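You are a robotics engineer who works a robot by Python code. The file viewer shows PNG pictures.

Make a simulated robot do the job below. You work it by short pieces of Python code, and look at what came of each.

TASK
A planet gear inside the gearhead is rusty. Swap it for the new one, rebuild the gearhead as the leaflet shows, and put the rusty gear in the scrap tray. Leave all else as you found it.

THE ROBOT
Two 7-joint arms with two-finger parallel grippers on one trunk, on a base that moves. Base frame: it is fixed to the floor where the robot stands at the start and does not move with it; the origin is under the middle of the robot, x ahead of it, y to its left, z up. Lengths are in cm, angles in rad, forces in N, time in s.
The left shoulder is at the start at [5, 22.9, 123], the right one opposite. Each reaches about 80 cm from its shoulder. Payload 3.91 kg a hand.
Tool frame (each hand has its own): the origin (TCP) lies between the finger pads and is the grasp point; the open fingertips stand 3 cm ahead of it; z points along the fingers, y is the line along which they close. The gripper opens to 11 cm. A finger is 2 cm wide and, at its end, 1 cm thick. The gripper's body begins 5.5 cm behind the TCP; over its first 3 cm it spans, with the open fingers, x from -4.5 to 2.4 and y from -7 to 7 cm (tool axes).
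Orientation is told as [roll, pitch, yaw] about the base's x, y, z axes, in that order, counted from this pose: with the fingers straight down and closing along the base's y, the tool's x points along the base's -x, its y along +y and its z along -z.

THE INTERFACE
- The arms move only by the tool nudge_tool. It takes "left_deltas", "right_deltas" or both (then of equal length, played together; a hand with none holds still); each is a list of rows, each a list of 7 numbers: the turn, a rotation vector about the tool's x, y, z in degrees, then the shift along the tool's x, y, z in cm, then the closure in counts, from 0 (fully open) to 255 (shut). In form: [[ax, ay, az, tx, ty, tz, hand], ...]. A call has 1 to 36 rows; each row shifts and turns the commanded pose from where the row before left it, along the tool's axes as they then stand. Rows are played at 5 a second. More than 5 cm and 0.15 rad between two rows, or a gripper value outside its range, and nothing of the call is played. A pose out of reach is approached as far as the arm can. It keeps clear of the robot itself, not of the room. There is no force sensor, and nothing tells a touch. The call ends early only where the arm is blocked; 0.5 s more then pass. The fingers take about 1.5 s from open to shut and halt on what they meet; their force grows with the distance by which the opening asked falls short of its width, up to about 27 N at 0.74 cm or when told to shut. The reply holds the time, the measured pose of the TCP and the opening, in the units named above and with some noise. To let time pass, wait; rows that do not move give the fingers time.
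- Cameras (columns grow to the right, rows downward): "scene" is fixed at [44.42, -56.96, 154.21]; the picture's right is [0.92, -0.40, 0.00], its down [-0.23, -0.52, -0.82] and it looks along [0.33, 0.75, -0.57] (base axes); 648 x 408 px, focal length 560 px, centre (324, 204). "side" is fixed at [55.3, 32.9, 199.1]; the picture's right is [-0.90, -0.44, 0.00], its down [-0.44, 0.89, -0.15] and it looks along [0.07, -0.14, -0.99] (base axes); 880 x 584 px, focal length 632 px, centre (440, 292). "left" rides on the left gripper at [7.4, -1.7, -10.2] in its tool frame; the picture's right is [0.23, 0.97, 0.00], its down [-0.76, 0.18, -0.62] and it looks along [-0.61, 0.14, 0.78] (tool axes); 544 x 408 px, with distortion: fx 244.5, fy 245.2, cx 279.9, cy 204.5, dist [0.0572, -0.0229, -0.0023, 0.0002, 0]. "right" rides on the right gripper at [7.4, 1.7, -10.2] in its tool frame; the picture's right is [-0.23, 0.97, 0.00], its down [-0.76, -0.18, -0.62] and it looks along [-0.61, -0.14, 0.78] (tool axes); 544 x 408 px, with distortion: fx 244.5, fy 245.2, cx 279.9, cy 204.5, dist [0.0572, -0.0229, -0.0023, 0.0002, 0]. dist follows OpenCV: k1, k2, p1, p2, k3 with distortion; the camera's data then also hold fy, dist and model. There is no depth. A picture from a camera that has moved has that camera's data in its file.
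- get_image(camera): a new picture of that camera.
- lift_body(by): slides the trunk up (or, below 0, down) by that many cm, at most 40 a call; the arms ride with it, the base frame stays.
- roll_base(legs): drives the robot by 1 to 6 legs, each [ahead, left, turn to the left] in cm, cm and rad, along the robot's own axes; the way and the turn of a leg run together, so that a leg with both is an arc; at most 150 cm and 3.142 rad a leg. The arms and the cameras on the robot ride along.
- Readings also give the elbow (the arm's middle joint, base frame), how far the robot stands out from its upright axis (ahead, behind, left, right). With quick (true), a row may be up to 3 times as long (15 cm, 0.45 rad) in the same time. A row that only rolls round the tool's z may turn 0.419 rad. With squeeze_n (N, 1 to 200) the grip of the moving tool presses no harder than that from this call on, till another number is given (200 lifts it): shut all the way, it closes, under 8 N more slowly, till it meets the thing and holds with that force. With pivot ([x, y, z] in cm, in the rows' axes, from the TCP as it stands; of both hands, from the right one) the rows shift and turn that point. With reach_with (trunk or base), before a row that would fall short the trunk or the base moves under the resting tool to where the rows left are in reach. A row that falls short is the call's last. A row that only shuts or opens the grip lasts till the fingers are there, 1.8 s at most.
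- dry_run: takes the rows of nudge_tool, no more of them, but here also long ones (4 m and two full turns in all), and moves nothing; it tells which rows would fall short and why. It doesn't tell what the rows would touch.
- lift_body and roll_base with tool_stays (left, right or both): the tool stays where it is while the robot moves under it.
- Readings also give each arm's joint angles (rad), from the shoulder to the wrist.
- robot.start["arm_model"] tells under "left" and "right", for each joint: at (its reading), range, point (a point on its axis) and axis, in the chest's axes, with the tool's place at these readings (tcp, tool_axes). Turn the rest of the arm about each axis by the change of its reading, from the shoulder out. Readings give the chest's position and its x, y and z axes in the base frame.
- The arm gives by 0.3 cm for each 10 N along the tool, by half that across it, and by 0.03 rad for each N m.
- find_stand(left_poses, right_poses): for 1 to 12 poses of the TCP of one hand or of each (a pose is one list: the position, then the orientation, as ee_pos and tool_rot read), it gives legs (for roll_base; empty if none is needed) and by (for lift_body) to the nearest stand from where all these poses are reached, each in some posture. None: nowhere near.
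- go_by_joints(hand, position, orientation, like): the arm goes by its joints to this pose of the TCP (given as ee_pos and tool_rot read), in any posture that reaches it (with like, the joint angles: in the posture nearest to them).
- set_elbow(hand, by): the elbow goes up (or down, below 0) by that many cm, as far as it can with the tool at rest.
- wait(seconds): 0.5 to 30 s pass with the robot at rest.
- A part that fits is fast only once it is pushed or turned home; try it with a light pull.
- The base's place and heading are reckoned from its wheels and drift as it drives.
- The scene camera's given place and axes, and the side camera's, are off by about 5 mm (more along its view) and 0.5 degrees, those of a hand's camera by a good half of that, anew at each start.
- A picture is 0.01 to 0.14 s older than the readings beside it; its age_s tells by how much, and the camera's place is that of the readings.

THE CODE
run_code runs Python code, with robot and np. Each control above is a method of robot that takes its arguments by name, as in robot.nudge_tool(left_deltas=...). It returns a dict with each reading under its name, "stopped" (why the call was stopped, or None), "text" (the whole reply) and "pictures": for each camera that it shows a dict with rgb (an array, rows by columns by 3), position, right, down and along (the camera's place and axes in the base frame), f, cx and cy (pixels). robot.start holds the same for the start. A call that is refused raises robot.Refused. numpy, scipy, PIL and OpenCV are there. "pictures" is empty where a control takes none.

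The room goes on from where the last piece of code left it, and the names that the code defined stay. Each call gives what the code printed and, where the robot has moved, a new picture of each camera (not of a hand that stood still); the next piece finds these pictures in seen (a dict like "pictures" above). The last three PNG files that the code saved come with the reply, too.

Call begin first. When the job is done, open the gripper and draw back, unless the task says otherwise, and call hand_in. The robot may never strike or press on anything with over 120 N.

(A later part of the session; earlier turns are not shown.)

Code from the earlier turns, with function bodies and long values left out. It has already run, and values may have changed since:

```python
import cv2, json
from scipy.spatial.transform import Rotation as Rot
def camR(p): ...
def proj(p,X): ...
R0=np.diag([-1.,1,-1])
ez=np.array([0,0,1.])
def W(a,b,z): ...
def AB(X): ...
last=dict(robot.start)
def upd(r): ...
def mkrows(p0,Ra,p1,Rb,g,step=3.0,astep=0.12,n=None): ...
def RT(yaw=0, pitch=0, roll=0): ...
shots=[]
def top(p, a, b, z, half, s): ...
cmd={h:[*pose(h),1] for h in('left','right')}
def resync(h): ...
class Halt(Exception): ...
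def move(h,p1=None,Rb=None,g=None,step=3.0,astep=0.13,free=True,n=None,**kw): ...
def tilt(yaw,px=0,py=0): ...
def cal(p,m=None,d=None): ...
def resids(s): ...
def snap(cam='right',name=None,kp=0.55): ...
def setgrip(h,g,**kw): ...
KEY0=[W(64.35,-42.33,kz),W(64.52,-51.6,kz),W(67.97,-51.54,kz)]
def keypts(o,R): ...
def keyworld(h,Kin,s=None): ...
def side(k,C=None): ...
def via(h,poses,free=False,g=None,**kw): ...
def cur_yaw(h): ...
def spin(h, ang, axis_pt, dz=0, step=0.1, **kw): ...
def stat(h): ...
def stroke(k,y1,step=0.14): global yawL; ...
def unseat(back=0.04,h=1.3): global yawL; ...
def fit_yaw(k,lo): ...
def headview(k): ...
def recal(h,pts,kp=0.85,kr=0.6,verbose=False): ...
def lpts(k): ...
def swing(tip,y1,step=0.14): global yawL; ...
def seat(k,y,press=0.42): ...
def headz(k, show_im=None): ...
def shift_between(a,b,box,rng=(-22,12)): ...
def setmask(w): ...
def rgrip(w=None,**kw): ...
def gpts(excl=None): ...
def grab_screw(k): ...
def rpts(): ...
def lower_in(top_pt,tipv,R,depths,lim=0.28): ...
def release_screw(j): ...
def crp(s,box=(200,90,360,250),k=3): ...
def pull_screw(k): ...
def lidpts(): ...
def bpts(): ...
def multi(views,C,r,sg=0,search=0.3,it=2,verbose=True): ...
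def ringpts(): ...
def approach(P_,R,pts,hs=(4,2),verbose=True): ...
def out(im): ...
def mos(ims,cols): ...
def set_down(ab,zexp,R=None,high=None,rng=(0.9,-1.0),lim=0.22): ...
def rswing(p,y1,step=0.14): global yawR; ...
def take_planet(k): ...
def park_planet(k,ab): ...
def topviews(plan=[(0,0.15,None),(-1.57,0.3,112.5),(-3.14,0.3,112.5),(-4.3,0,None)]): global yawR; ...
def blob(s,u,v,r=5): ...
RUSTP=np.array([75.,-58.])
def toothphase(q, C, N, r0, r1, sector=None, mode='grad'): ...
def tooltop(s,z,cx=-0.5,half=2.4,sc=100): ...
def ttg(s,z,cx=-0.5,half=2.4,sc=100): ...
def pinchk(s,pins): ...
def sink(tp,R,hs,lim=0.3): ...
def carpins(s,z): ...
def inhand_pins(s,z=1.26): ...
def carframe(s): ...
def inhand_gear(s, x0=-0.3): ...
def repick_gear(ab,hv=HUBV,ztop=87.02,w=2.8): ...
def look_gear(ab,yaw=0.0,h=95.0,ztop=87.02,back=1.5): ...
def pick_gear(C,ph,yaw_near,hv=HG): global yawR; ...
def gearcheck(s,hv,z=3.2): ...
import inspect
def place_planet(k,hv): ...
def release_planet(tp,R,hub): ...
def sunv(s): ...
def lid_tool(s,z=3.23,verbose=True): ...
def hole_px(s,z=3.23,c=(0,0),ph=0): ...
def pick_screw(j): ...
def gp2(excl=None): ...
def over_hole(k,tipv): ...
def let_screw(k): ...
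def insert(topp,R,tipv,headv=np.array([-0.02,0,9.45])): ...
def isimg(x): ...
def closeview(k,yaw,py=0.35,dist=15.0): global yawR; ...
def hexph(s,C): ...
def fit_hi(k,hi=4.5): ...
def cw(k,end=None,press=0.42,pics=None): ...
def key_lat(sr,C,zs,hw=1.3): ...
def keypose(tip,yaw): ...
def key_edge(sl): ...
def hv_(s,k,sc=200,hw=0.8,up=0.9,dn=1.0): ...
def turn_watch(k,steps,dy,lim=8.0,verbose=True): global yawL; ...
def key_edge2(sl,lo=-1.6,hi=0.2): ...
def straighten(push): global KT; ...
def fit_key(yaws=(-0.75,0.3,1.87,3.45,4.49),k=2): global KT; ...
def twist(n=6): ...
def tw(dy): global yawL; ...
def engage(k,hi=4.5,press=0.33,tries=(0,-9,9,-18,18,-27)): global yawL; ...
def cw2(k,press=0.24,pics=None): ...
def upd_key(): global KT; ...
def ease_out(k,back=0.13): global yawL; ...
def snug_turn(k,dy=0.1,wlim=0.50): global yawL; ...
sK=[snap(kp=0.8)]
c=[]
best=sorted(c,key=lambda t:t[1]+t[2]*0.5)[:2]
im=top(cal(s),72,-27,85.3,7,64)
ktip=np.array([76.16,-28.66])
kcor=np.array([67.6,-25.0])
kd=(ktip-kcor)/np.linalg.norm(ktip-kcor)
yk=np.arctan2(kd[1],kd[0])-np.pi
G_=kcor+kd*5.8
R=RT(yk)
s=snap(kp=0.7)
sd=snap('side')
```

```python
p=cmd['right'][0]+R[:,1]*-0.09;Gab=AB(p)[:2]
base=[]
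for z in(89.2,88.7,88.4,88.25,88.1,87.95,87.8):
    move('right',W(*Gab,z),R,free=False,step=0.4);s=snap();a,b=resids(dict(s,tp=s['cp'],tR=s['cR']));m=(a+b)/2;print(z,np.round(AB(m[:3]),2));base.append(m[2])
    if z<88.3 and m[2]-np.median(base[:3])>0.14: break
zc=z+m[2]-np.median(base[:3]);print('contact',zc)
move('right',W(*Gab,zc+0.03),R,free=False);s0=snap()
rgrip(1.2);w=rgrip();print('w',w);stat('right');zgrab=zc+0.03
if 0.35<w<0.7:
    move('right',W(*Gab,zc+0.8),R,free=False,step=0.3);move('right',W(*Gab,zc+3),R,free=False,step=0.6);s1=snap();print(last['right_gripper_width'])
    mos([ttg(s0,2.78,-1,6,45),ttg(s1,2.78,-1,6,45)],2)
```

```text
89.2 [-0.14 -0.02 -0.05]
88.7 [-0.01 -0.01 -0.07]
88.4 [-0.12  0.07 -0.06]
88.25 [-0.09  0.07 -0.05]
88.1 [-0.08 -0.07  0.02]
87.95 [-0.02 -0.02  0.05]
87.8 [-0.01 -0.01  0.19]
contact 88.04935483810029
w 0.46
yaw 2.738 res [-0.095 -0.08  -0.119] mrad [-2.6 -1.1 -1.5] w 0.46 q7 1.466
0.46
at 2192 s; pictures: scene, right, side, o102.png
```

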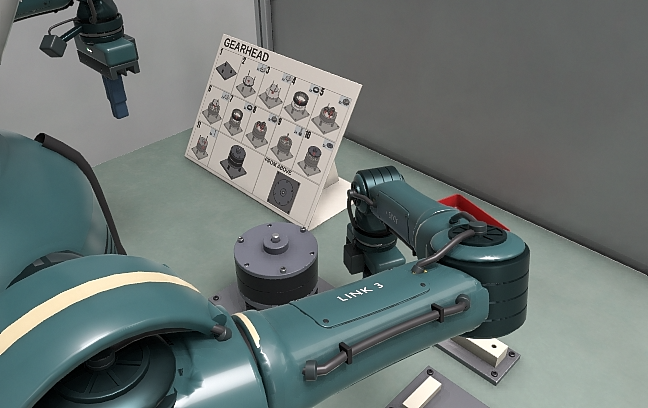

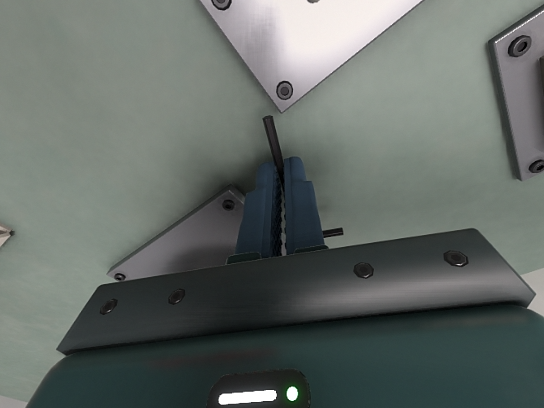

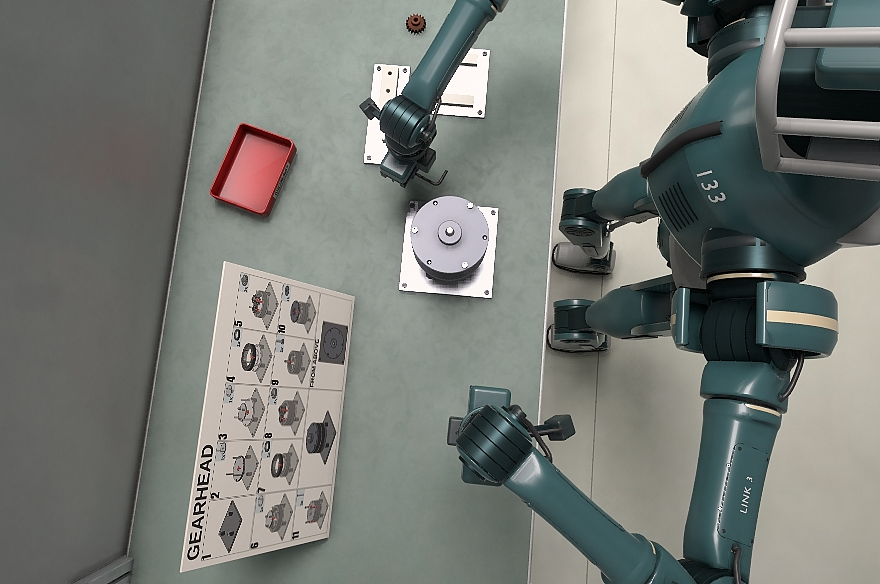

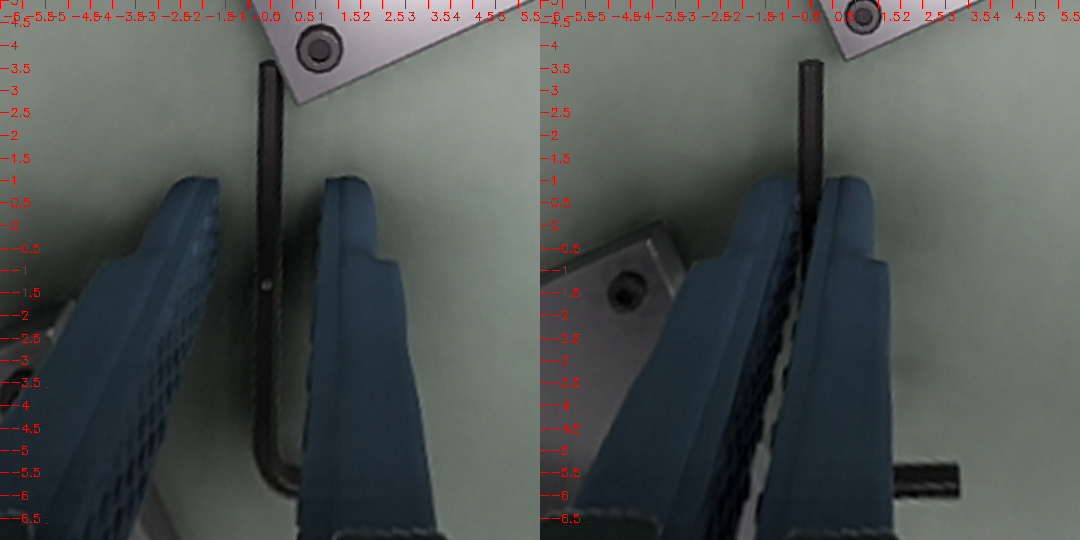

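```python
move('right',W(*Gab,94.5),R,free=False,step=0.8);move('right',W(70,-38,94.5),R,free=False,step=1.5)
yc=-1.5525;KPAB=(64.416,-45.93)
rswing(W(66,-44,94.5),yc,step=0.1);R=RT(yc);move('right',W(*KPAB,91.3),R,free=False,step=0.8);s=snap(kp=0.7);print(last['right_gripper_width']);stat('right')
im=top(cal(s),64.5,-46.5,86.8,8,40);mos([im,ttg(s,2.78,-1,6,53)],2)
```

```text
0.46
yaw -1.553 res [-0.215 -0.158  0.03 ] mrad [ 2.  -3.  -5.5] w 0.46 q7 -0.59
at 2201 s; pictures: scene, right, side, o103.png
```

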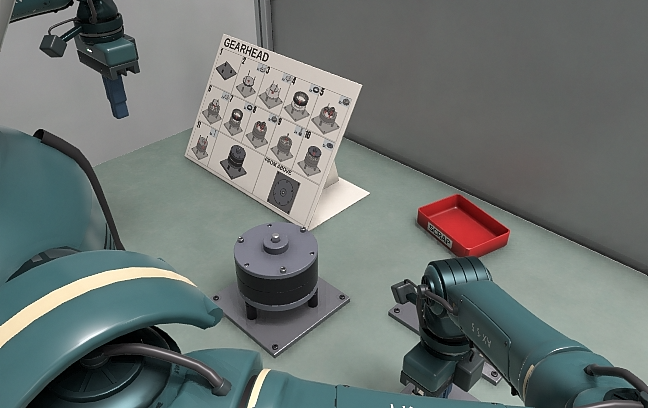

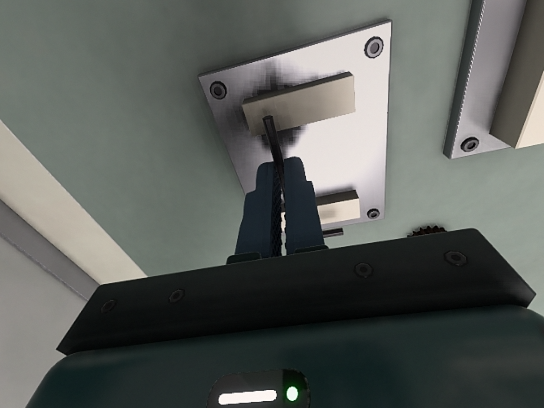

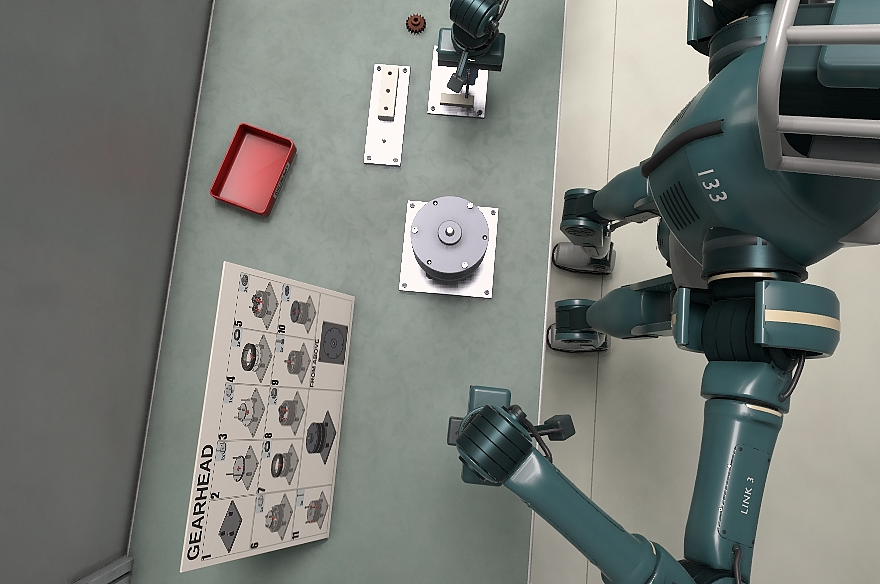

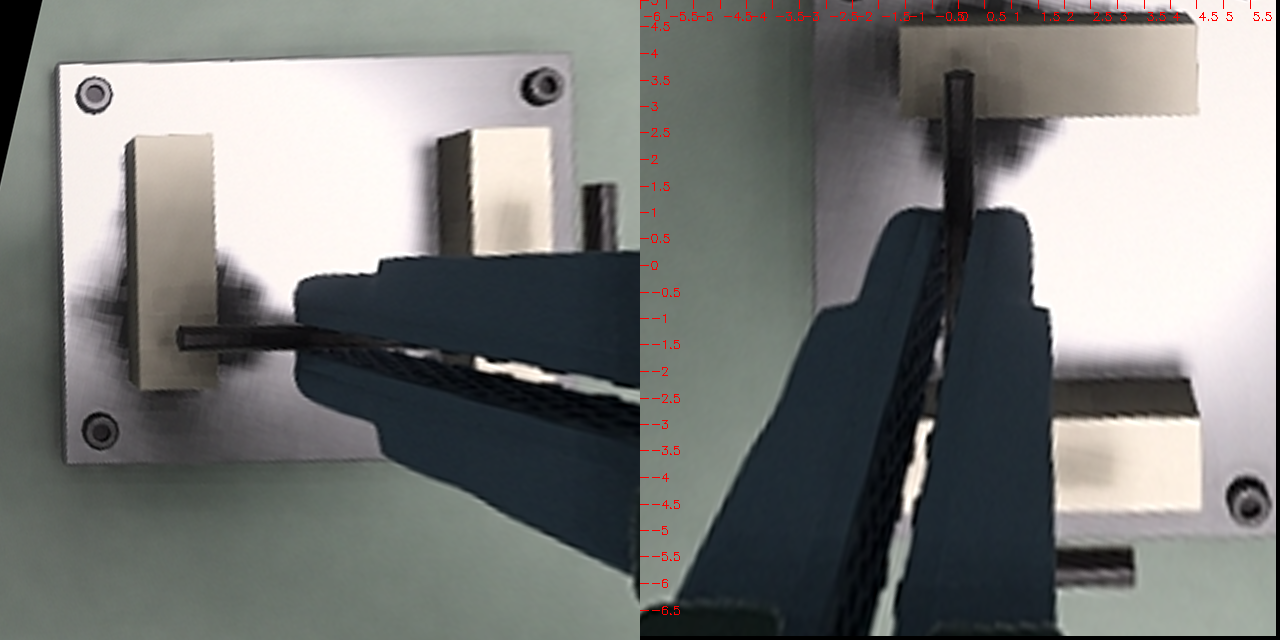

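```python
Kab=(KPAB[0]+0.1,KPAB[1]+0.08);base=[]
for z in(90.7,90.3,90.05,89.9,89.78,89.66,89.55):
    move('right',W(*Kab,z),R,free=False,step=0.3);s=snap();a,b=resids(dict(s,tp=s['cp'],tR=s['cR']));m=(a+b)/2;print(z,np.round(AB(m[:3]),2),last['right_gripper_width']);base.append(m[2])
    if z<90 and m[2]-np.median(base[:3])>0.1: break
s0=snap();rgrip(1.0);rgrip(2.5);move('right',W(*Kab,91),R,free=False,step=0.4);move('right',W(*Kab,96),R,free=False,step=1.5);rgrip(9)
move('right',W(Kab[0]+0.5,Kab[1]-3,98),R,free=False);s=snap(kp=0.7)
im=top(cal(s),64.5,-46.5,87.05,8,40)
for P_ in KEY0: P_=AB(P_);cv2.circle(im,(int(320-(P_[1]+46.5)*40),int(320-(P_[0]-64.5)*40)),3,(0,255,0),-1)
mos([ttg(s0,2.78,-1,6,53),im],2)
```

```text
90.7 [-0.07 -0.02 -0.04] 0.46
90.3 [ 0.03 -0.09 -0.02] 0.46
90.05 [-0.13 -0.03  0.09] 0.46
89.9 [-0.15 -0.05 -0.09] 0.46
89.78 [-0.16 -0.04  0.03] 0.46
89.66 [-0.15 -0.05  0.11] 0.46
at 2210 s; pictures: scene, right, side, o104.png
```

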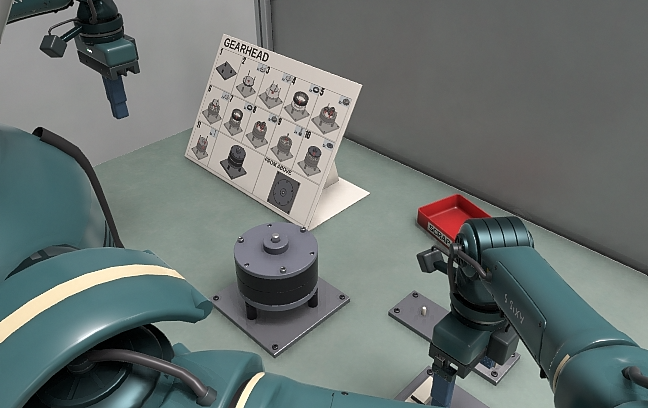

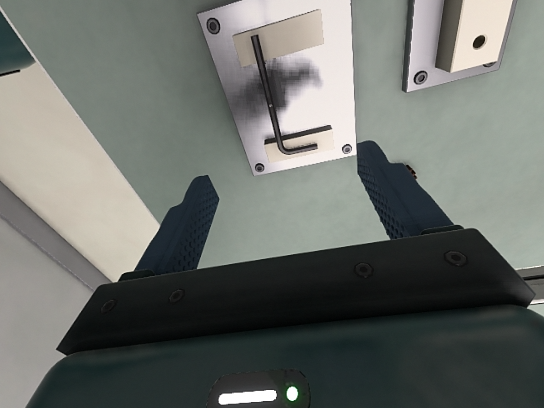

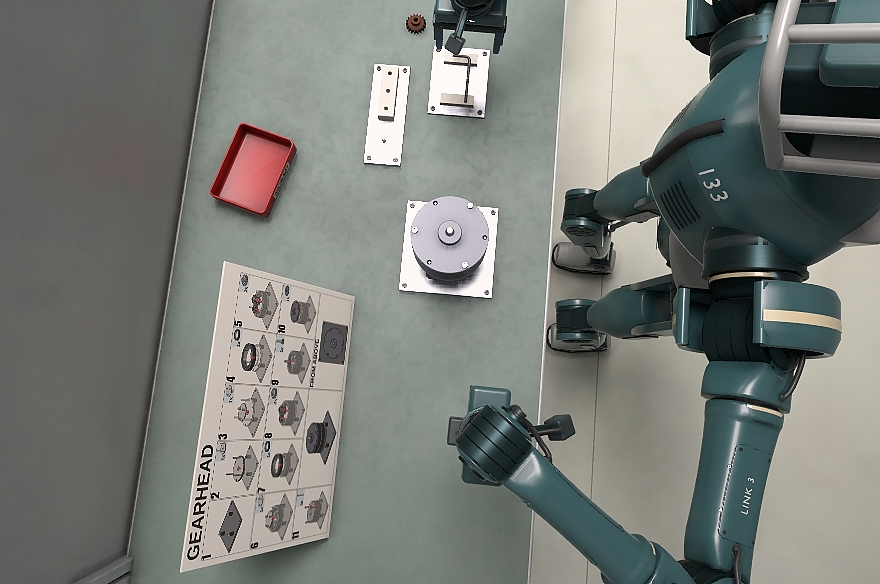

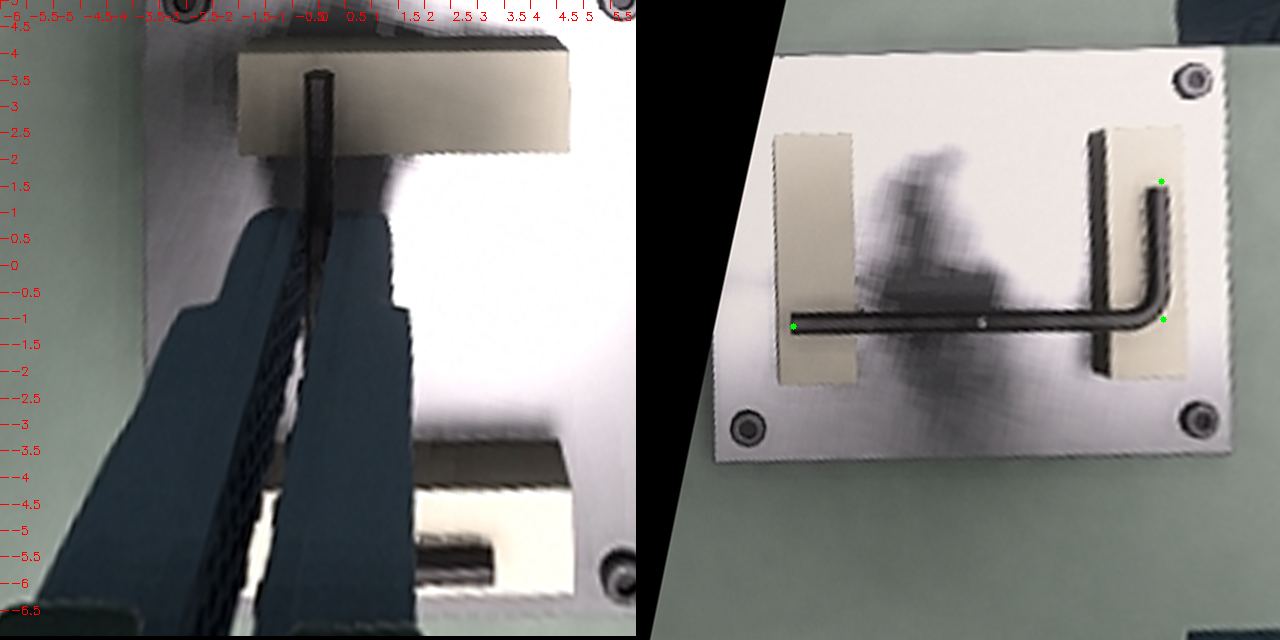

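```python
print({k:v for k,v in last.items() if k not in('text','pictures') and 'joint' not in k})
move('right',W(72,-40,104),free=False)
TV=[]
for pp,yaw,py in[((80,-32,106),0.0,0.0),((80,-24,104),0.0,-0.2)]:
    rswing(W(*pp),yaw);move('right',W(*pp),tilt(yaw,0,py),free=False);TV.append(snap(kp=0.8));print(np.round(AB(cmd['right'][1][:,2]),2))
mos([t['rgb'] for t in TV],2)
```

```text
{'stopped': None, 'time': 2210.4, 'left_ee_pos': [47.52, 36.0, 114.58], 'left_tool_rot': [-0.007, -0.004, 0.378], 'left_gripper_width': 0.01, 'left_elbow': [18.36, 41.2, 126.67], 'right_ee_pos': [78.34, -21.81, 98.06], 'right_tool_rot': [0.0, -0.002, -1.181], 'right_gripper_width': 8.92, 'right_elbow': [67.54, -48.92, 124.22], 'trunk travel left (down, up)': [-45.0, 5.3], 'robot x, y, heading': [28.43, -12.12, 0.387], 'stands out': [48.5, 29.5, 59.5, 55.5], 'chest position': [28.5, -12.24, 123.49], 'chest axes': [[0.926, 0.3776, 0.0], [-0.3776, 0.926, -0.0001], [0.0, 0.0001, 1.0]], 'arm_model': {'left': {'at': [-0.54611, 2.34398, 0.81856, 2.09893, 2.18411, -1.34687, 0.96534], 'range': [[-1.15192, 2.96706], [-0.40143, 2.56563], [-2.56563, 2.56563], [0.03491, 2.51327], [-2.86234, 2.86234], [-2.00713, 2.00713], [-3.00197, 3.00197]], 'point': [[5.0, 16.46, 0.0], [5.0, 22.9, 0.0], [8.37, 29.56, 5.55], [17.96, 44.07, 18.69], [24.78, 37.1, 17.68], [36.12, 20.75, 13.16], [36.13, 20.75, 7.66]], 'axis': [[0.0, -1.0, 0.0], [0.8545, 0.0, -0.5194], [-0.3628, -0.7157, -0.5968], [0.37, 0.4772, -0.7971], [-0.5559, 0.8011, 0.2216], [-0.8216, -0.57, -0.0005], [-0.0007, 0.0001, 1.0]], 'slides': [False, False, False, False, False, False, False], 'tcp': [36.14, 20.75, -5.84], 'tool_axes': [[-1.0, -0.0011, -0.0007], [-0.0011, 1.0, -0.0001], [0.0007, -0.0001, -1.0]]}, 'right': {'at': [1.60553, 0.68731, -1.28526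, 1.97816, -1.4207, 1.8408, -1.82614], 'range': [[-1.15192, 2.96706], [-0.40143, 2.56563], [-2.56563, 2.56563], [0.03491, 2.51327], [-2.86234, 2.86234], [-2.00713, 2.00713], [-3.00197, 3.00197]], 'point': [[5.0, -16.46, 0.0], [5.0, -22.9, 0.0], [12.18, -28.8, 0.25], [30.15, -41.08, 1.44], [34.38, -32.71, 4.29], [39.34, -13.69, 9.74], [39.35, -13.69, 4.24]], 'axis': [[0.0, -1.0, 0.0], [0.0347, 0.0, -0.9994], [0.7725, -0.6344, 0.0268], [-0.2119, -0.2177, 0.9527], [0.2435, 0.9324, 0.2672], [-0.9675, 0.2528, -0.0005], [0.0006, 0.0003, -1.0]], 'slides': [False, False, False, False, False, False, False], 'tcp': [39.35, -13.68, -9.26], 'tool_axes': [[-1.0, 0.0002, -0.0006], [0.0002, 1.0, 0.0003], [0.0006, 0.0003, -1.0]]}}, 'right hand out of reach, approached as far as the arm can': 'row 4 (row 4: joint 2 at its end (1 is at the shoulder); short by 2.5 cm and 0.0 rad)'}
[ 0.  0. -1.]
[ 0.2   0.   -0.98]
at 2217 s; pictures: scene, right, side, o105.png
```

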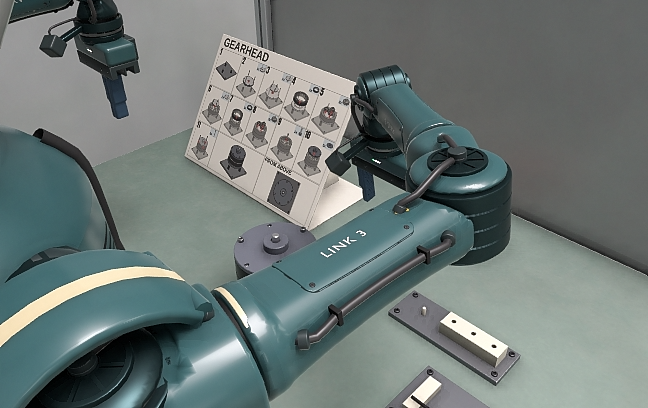

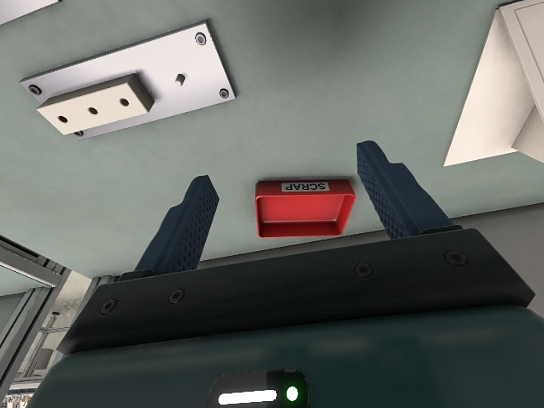

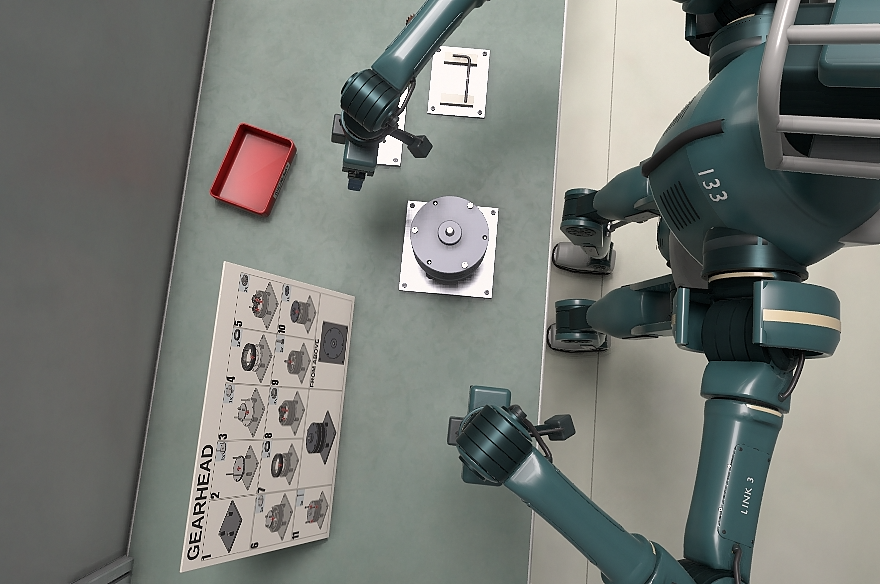

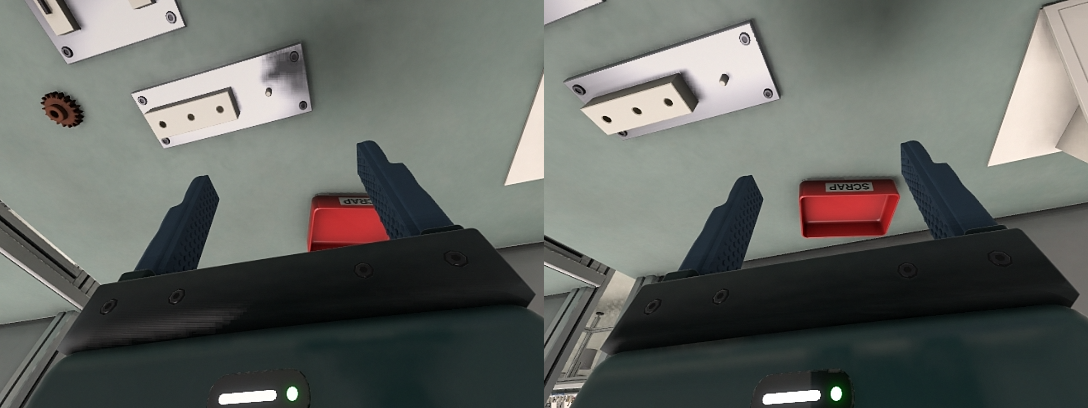

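```python
sd=snap('side');sc_=snap('scene')
ims=[top(cal(TV[1]),101,-26.5,85.05,10,22)]+[top(cal(x),101,-26.5,88.5,10,22) for x in(TV[1],sd,sc_)]
mos(ims,4)
def eul(R): return [float(x) for x in Rot.from_matrix(R@R0.T).as_euler('xyz')]
print(eul(cmd['right'][1]),last['right_tool_rot'])
for py in(0,-0.35,-0.52,-0.7,-0.85):
    for a in(99,101):
        R_=tilt(0.2,0,py);p_=W(a,-26.5,88.3)
        r=robot.find_stand(right_poses=[[float(x) for x in p_]+eul(R_)]);print(py,a,r['text'][:200].replace('\n',' | '))
```

```text
[2.7755575615628914e-17, -0.19999999999999996, 0.3749999999999999] [0.003, -0.201, 0.371]
0 99 legs: [[7.5, -7.5, 0.0], [0.0, 0.0, 1.571]] | by: -30.0
0 101 legs: [[7.5, -7.5, 0.0], [0.0, 0.0, 1.571]] | by: -30.0
-0.35 99 legs: [[0.0, 0.0, 1.047]] | by: -10.0
-0.35 101 legs: [[0.0, 0.0, 1.047]] | by: -10.0
-0.52 99 legs: [[7.5, 7.5, 0.0], [0.0, 0.0, 0.262]] | by: -20.0
-0.52 101 legs: [[0.0, 0.0, 1.047]] | by: -10.0
-0.7 99 legs: [[7.5, 7.5, 0.0], [0.0, 0.0, 0.262]] | by: -10.0
-0.7 101 legs: [[7.5, 7.5, 0.0], [0.0, 0.0, 0.262]] | by: -20.0
-0.85 99 legs: [[7.5, 0.0, 0.0], [0.0, 0.0, 0.262]] | by: -10.0
-0.85 101 legs: [[7.5, 7.5, 0.0], [0.0, 0.0, 0.262]] | by: -10.0
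at 2217 s; pictures: scene, side, o106.png
```

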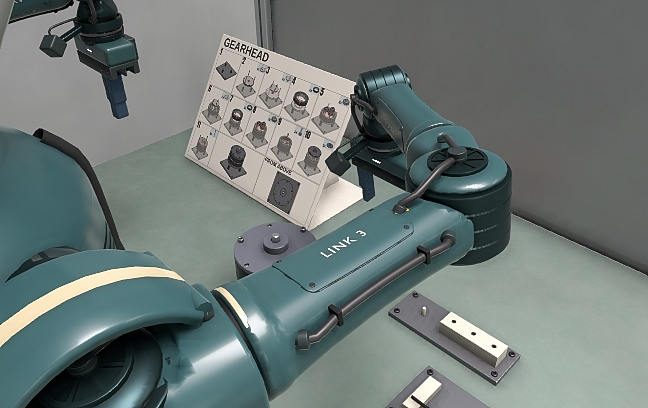

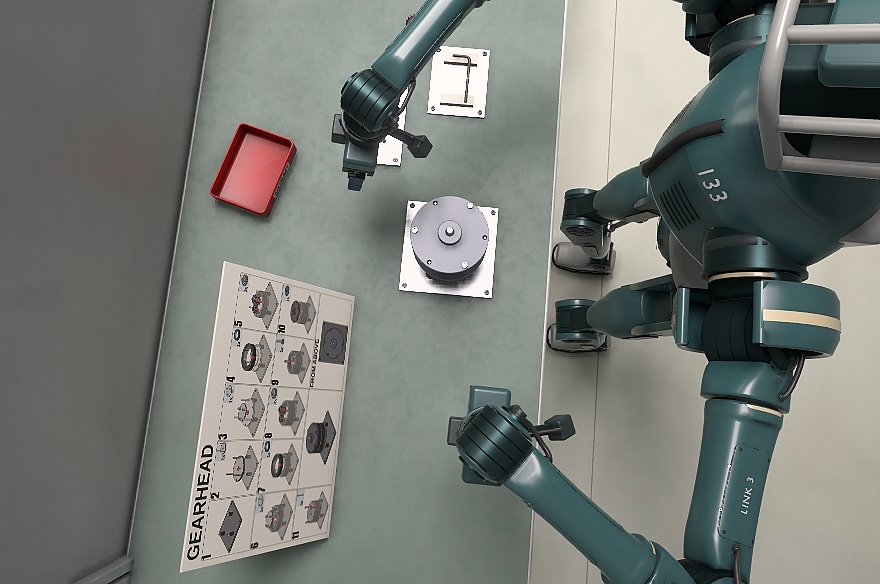

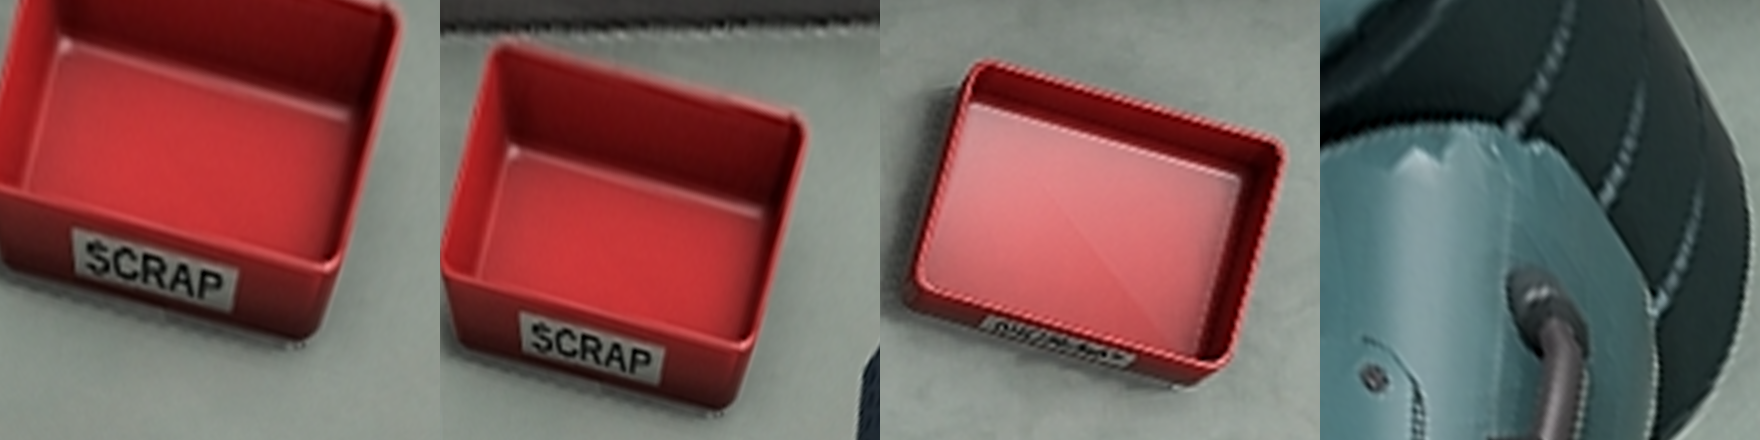

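```python
setgrip('left',0)
def lgo(p,R):
    try: move('left',p,R,free=False,astep=0.14);return True
    except Halt as e: print(str(e)[:300]);return False
p0=cmd['left'][0].copy()
for y in(1.2,2.4,3.6,4.4): lgo(p0,RT(y));yawL=y
lgo(W(50,12,106),tilt(4.4,0,-0.45));sl=snap('left');print(AB(cal(sl)['position']))
out(cv2.resize(sl['rgb'],(1088,816),interpolation=cv2.INTER_CUBIC))
```

```text
[ 52.05   23.158 111.898]
at 2228 s; pictures: scene, left, side, o107.png
```

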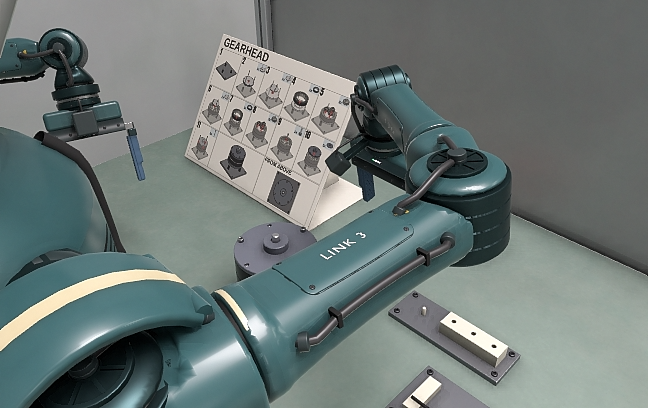

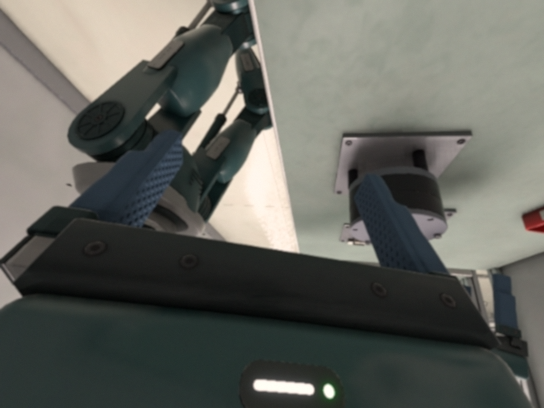

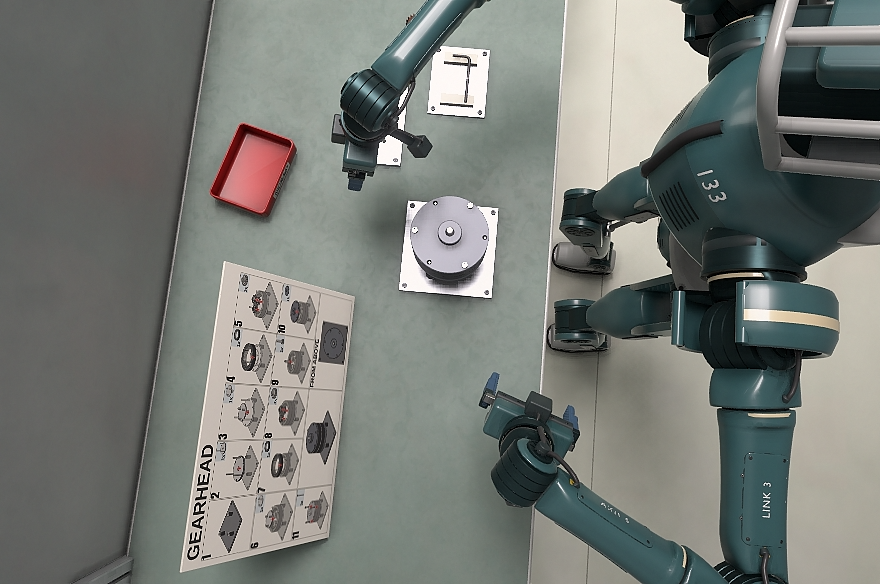

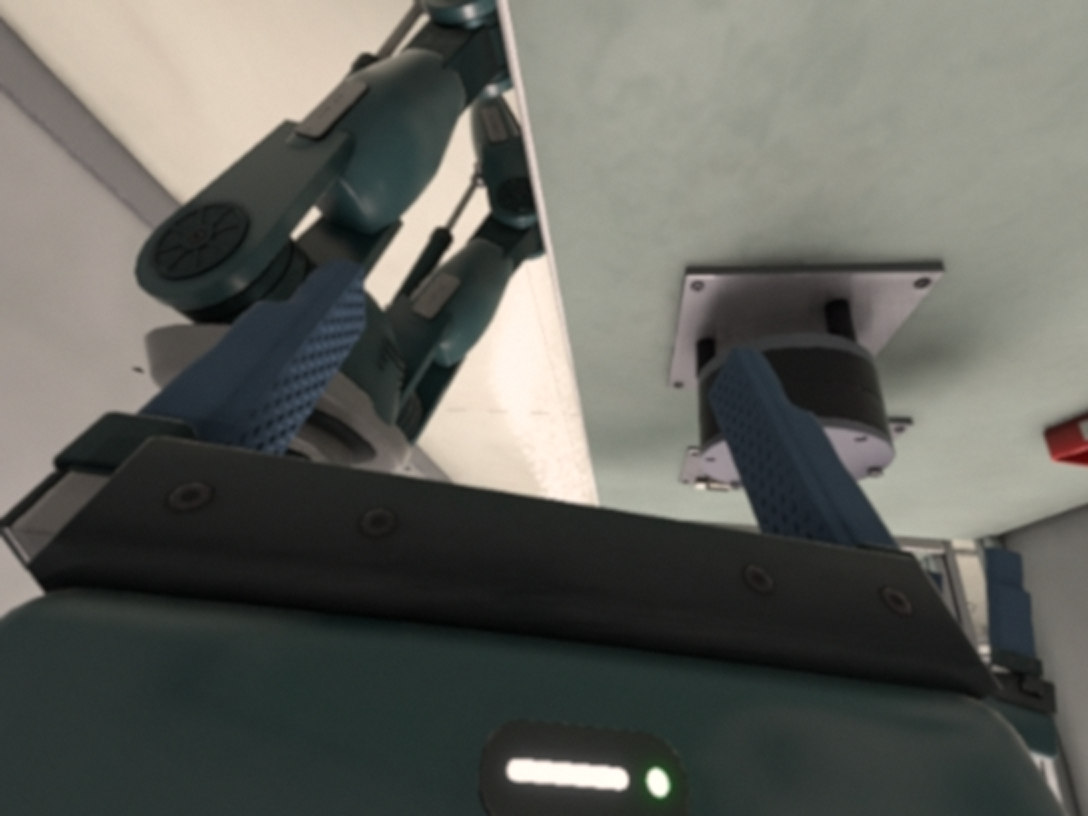

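```python
lgo(W(56,10,112),RT(4.4))
for y in(3.2,2.0,0.8,0.2): lgo(W(54,8,113),RT(y));yawL=y
move('right',W(78,-40,102),RT(0),free=False);yawR=0.0
move('right',W(RUSTP[0],RUSTP[1],98),RT(0),free=False)
C,ph,s,im=look_gear(RUSTP);out(im)
```

```text
hub [ 75.5   -58.087  87.02 ] face [ 75.625 -57.944  86.05 ] tooth at 0.8 0.13 res [-0.041 -0.056  0.11 ] [28.5, -12.13, 123.41]
at 2242 s; pictures: scene, right, left, side, o108.png
```

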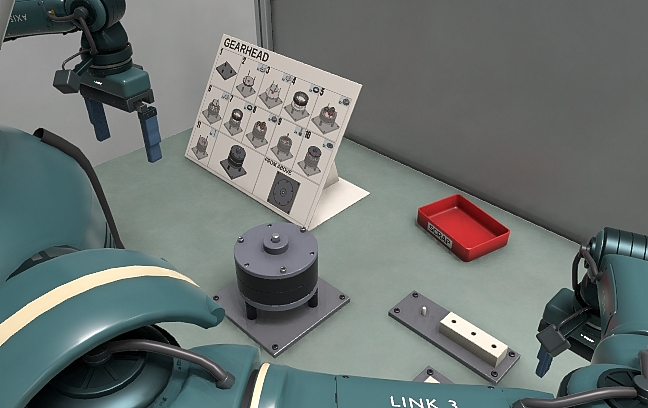

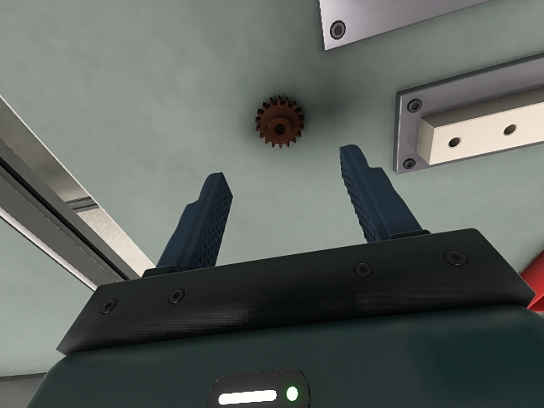

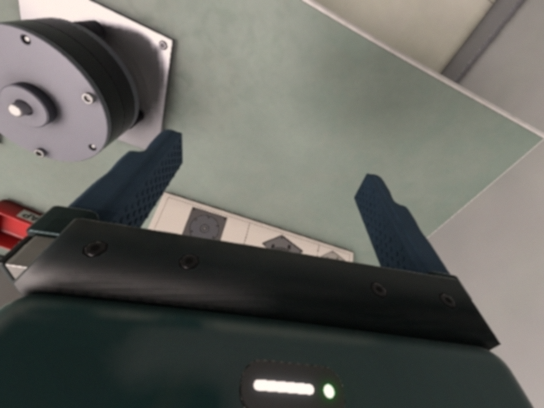

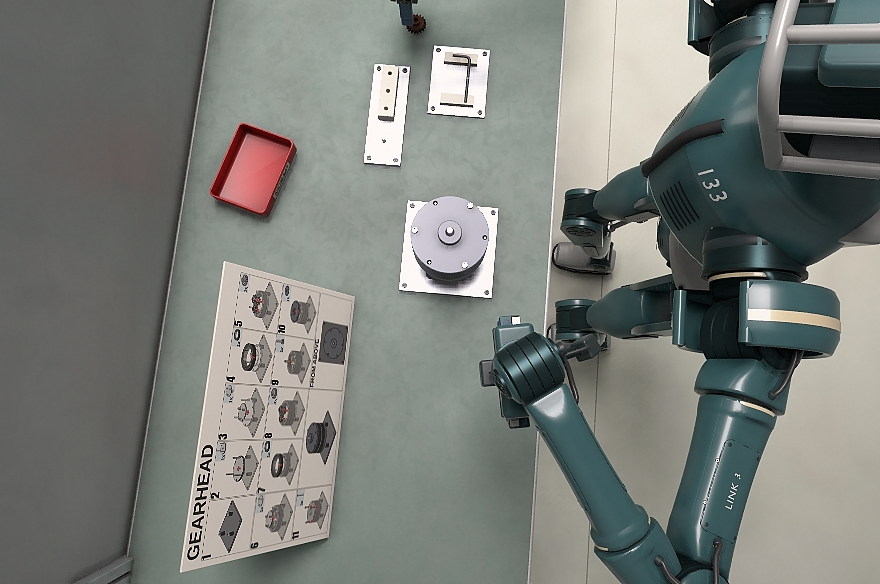

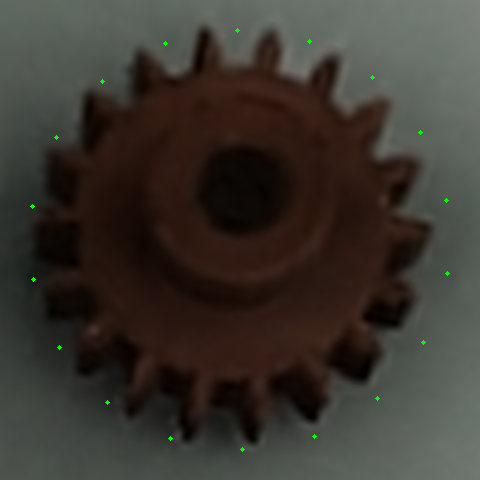

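```python
Gc=np.array([75.6,-58.02]);PYT=-0.35;R=tilt(0,0,PYT);tp=W(Gc[0]-0.7,Gc[1],89.35)
rgrip(4.7);move('right',tp+ez*4.5,R,free=False,step=1.2,astep=0.1)
for h in(2.2,1.2,0.6,0.25,0.0):
    move('right',tp+ez*h,R,free=False,step=0.35);s0=snap();a,b=resids(dict(s0,tp=s0['cp'],tR=s0['cR']));print(h,AB((a+b)[:3]/2))
w=rgrip(2.6);w=rgrip();print('width',w)
if 1.5<w<1.85:
    move('right',tp+ez*1,free=False,step=0.4);move('right',tp+ez*7,free=False,step=1.2);s1=snap();print(last['right_gripper_width'])
    mos([top(cal(s0),*Gc,87.02,2.6,90),top(cal(s1),*Gc,94.02,2.6,90)],2)
```

```text
2.2 [-0.193 -0.081  0.091]
1.2 [-0.104 -0.053  0.106]
0.6 [-0.094 -0.101  0.17 ]
0.25 [-0.077 -0.005  0.006]
0.0 [-0.113 -0.009  0.122]
width 1.64
1.64
at 2253 s; pictures: scene, right, side, o109.png
```

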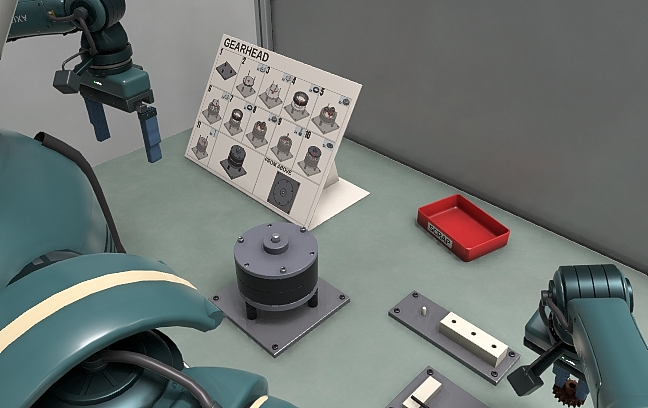

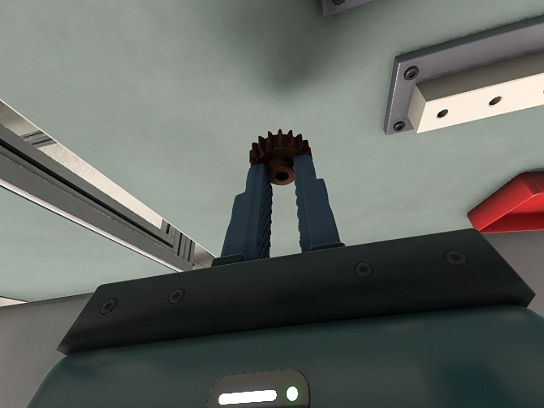

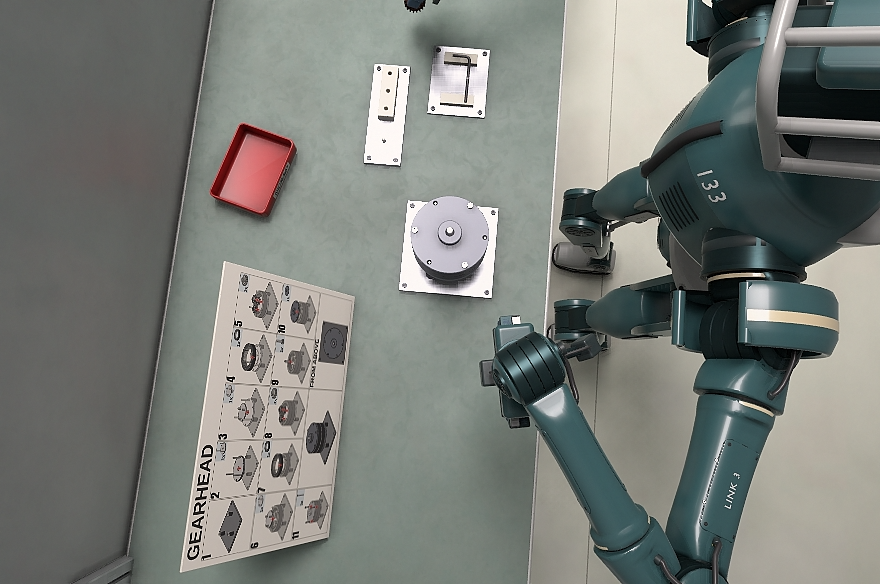

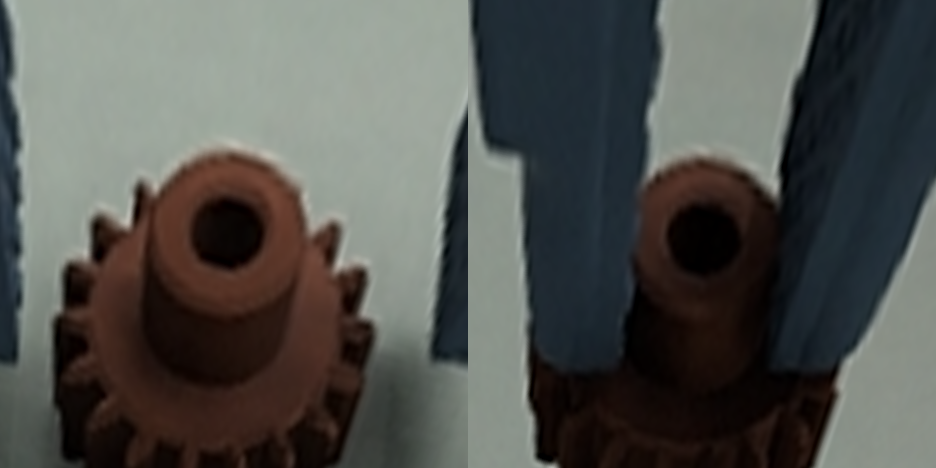

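```python
move('right',W(80,-42,100),tilt(0.1,0,PYT),free=False,step=2)
r=upd(robot.roll_base(legs=[[0,0,0.33]],tool_stays='both'));print(r['stopped'],r['robot x, y, heading'],AB(np.array(r['right_ee_pos'])),AB(np.array(r['left_ee_pos'])),r['right_gripper_width'])
print([l for l in r['text'].split('\n') if l.split(':')[0] not in r])
```

```text
None [28.65, -12.48, 0.732] [ 80.197 -41.487 100.1  ] [ 53.769   8.389 112.85 ] 1.64
[]
at 2258 s; pictures: scene, right, left, side
```

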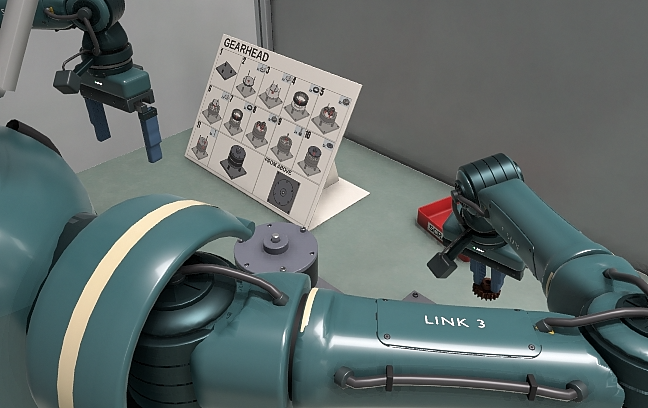

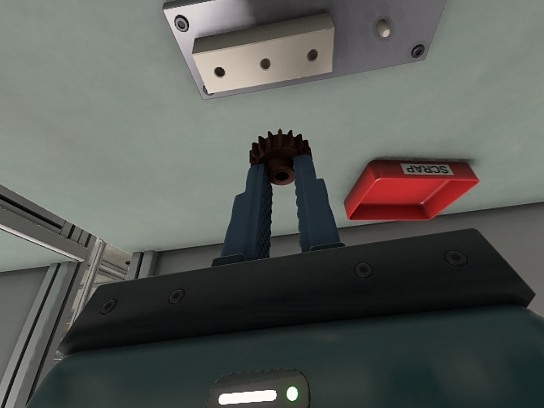

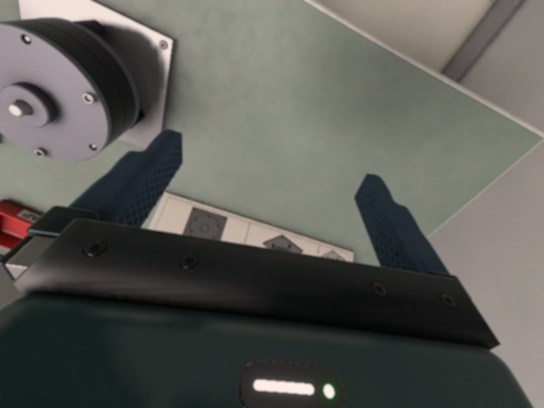

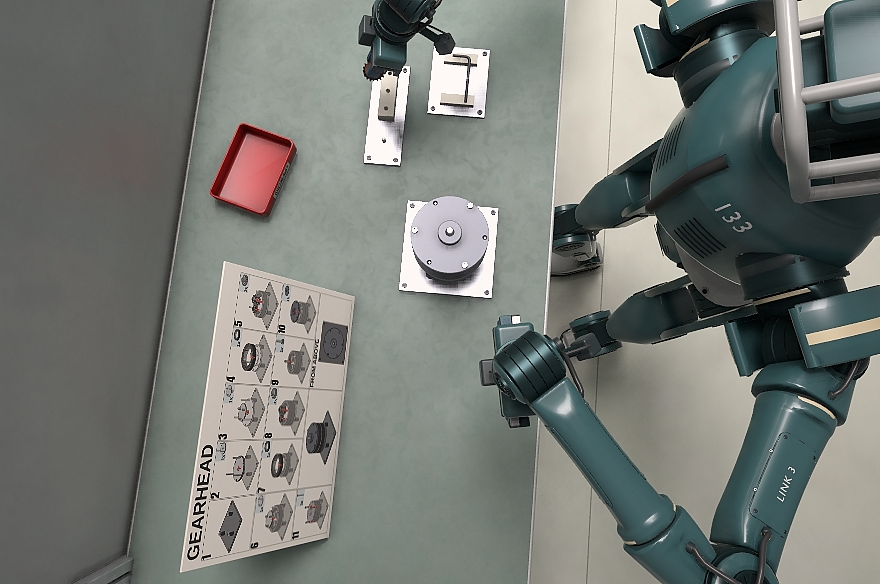

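```python
def test_reach(tgt,R):
    resync('right');rows=mkrows(*cmd['right'][:2],tgt+ez*8,R,255,3.0,0.13,None)+mkrows(tgt+ez*8,R,tgt,R,255,3.0,0.13,None)
    return robot.dry_run(right_deltas=[[float(x) for x in q] for q in rows])['text']
Rt=tilt(0.15,0,PYT);tgt=W(100.3,-25.5,89.4)
print(test_reach(tgt,Rt))
r=upd(robot.roll_base(legs=[[0,0,0.29]],tool_stays='both'));print(r['stopped'],r['robot x, y, heading'],AB(np.array(r['right_ee_pos'])),AB(np.array(r['left_ee_pos'])),r['right_gripper_width'])
print(test_reach(tgt,Rt))
```

```text
right hand would fall short: row 9, 10, 11, 12 (row 9: the arm is stretched; short by 0.5 cm and 0.0 rad; the last pose is in reach with the trunk moved by -15.0 cm; with reach_with the robot looks for a place from which the rows are in reach)
None [28.78, -12.35, 1.03] [ 80.432 -40.892 100.03 ] [ 53.541   8.683 112.93 ] 1.64
every row is in reach
at 2261 s; pictures: scene, right, left, side
```

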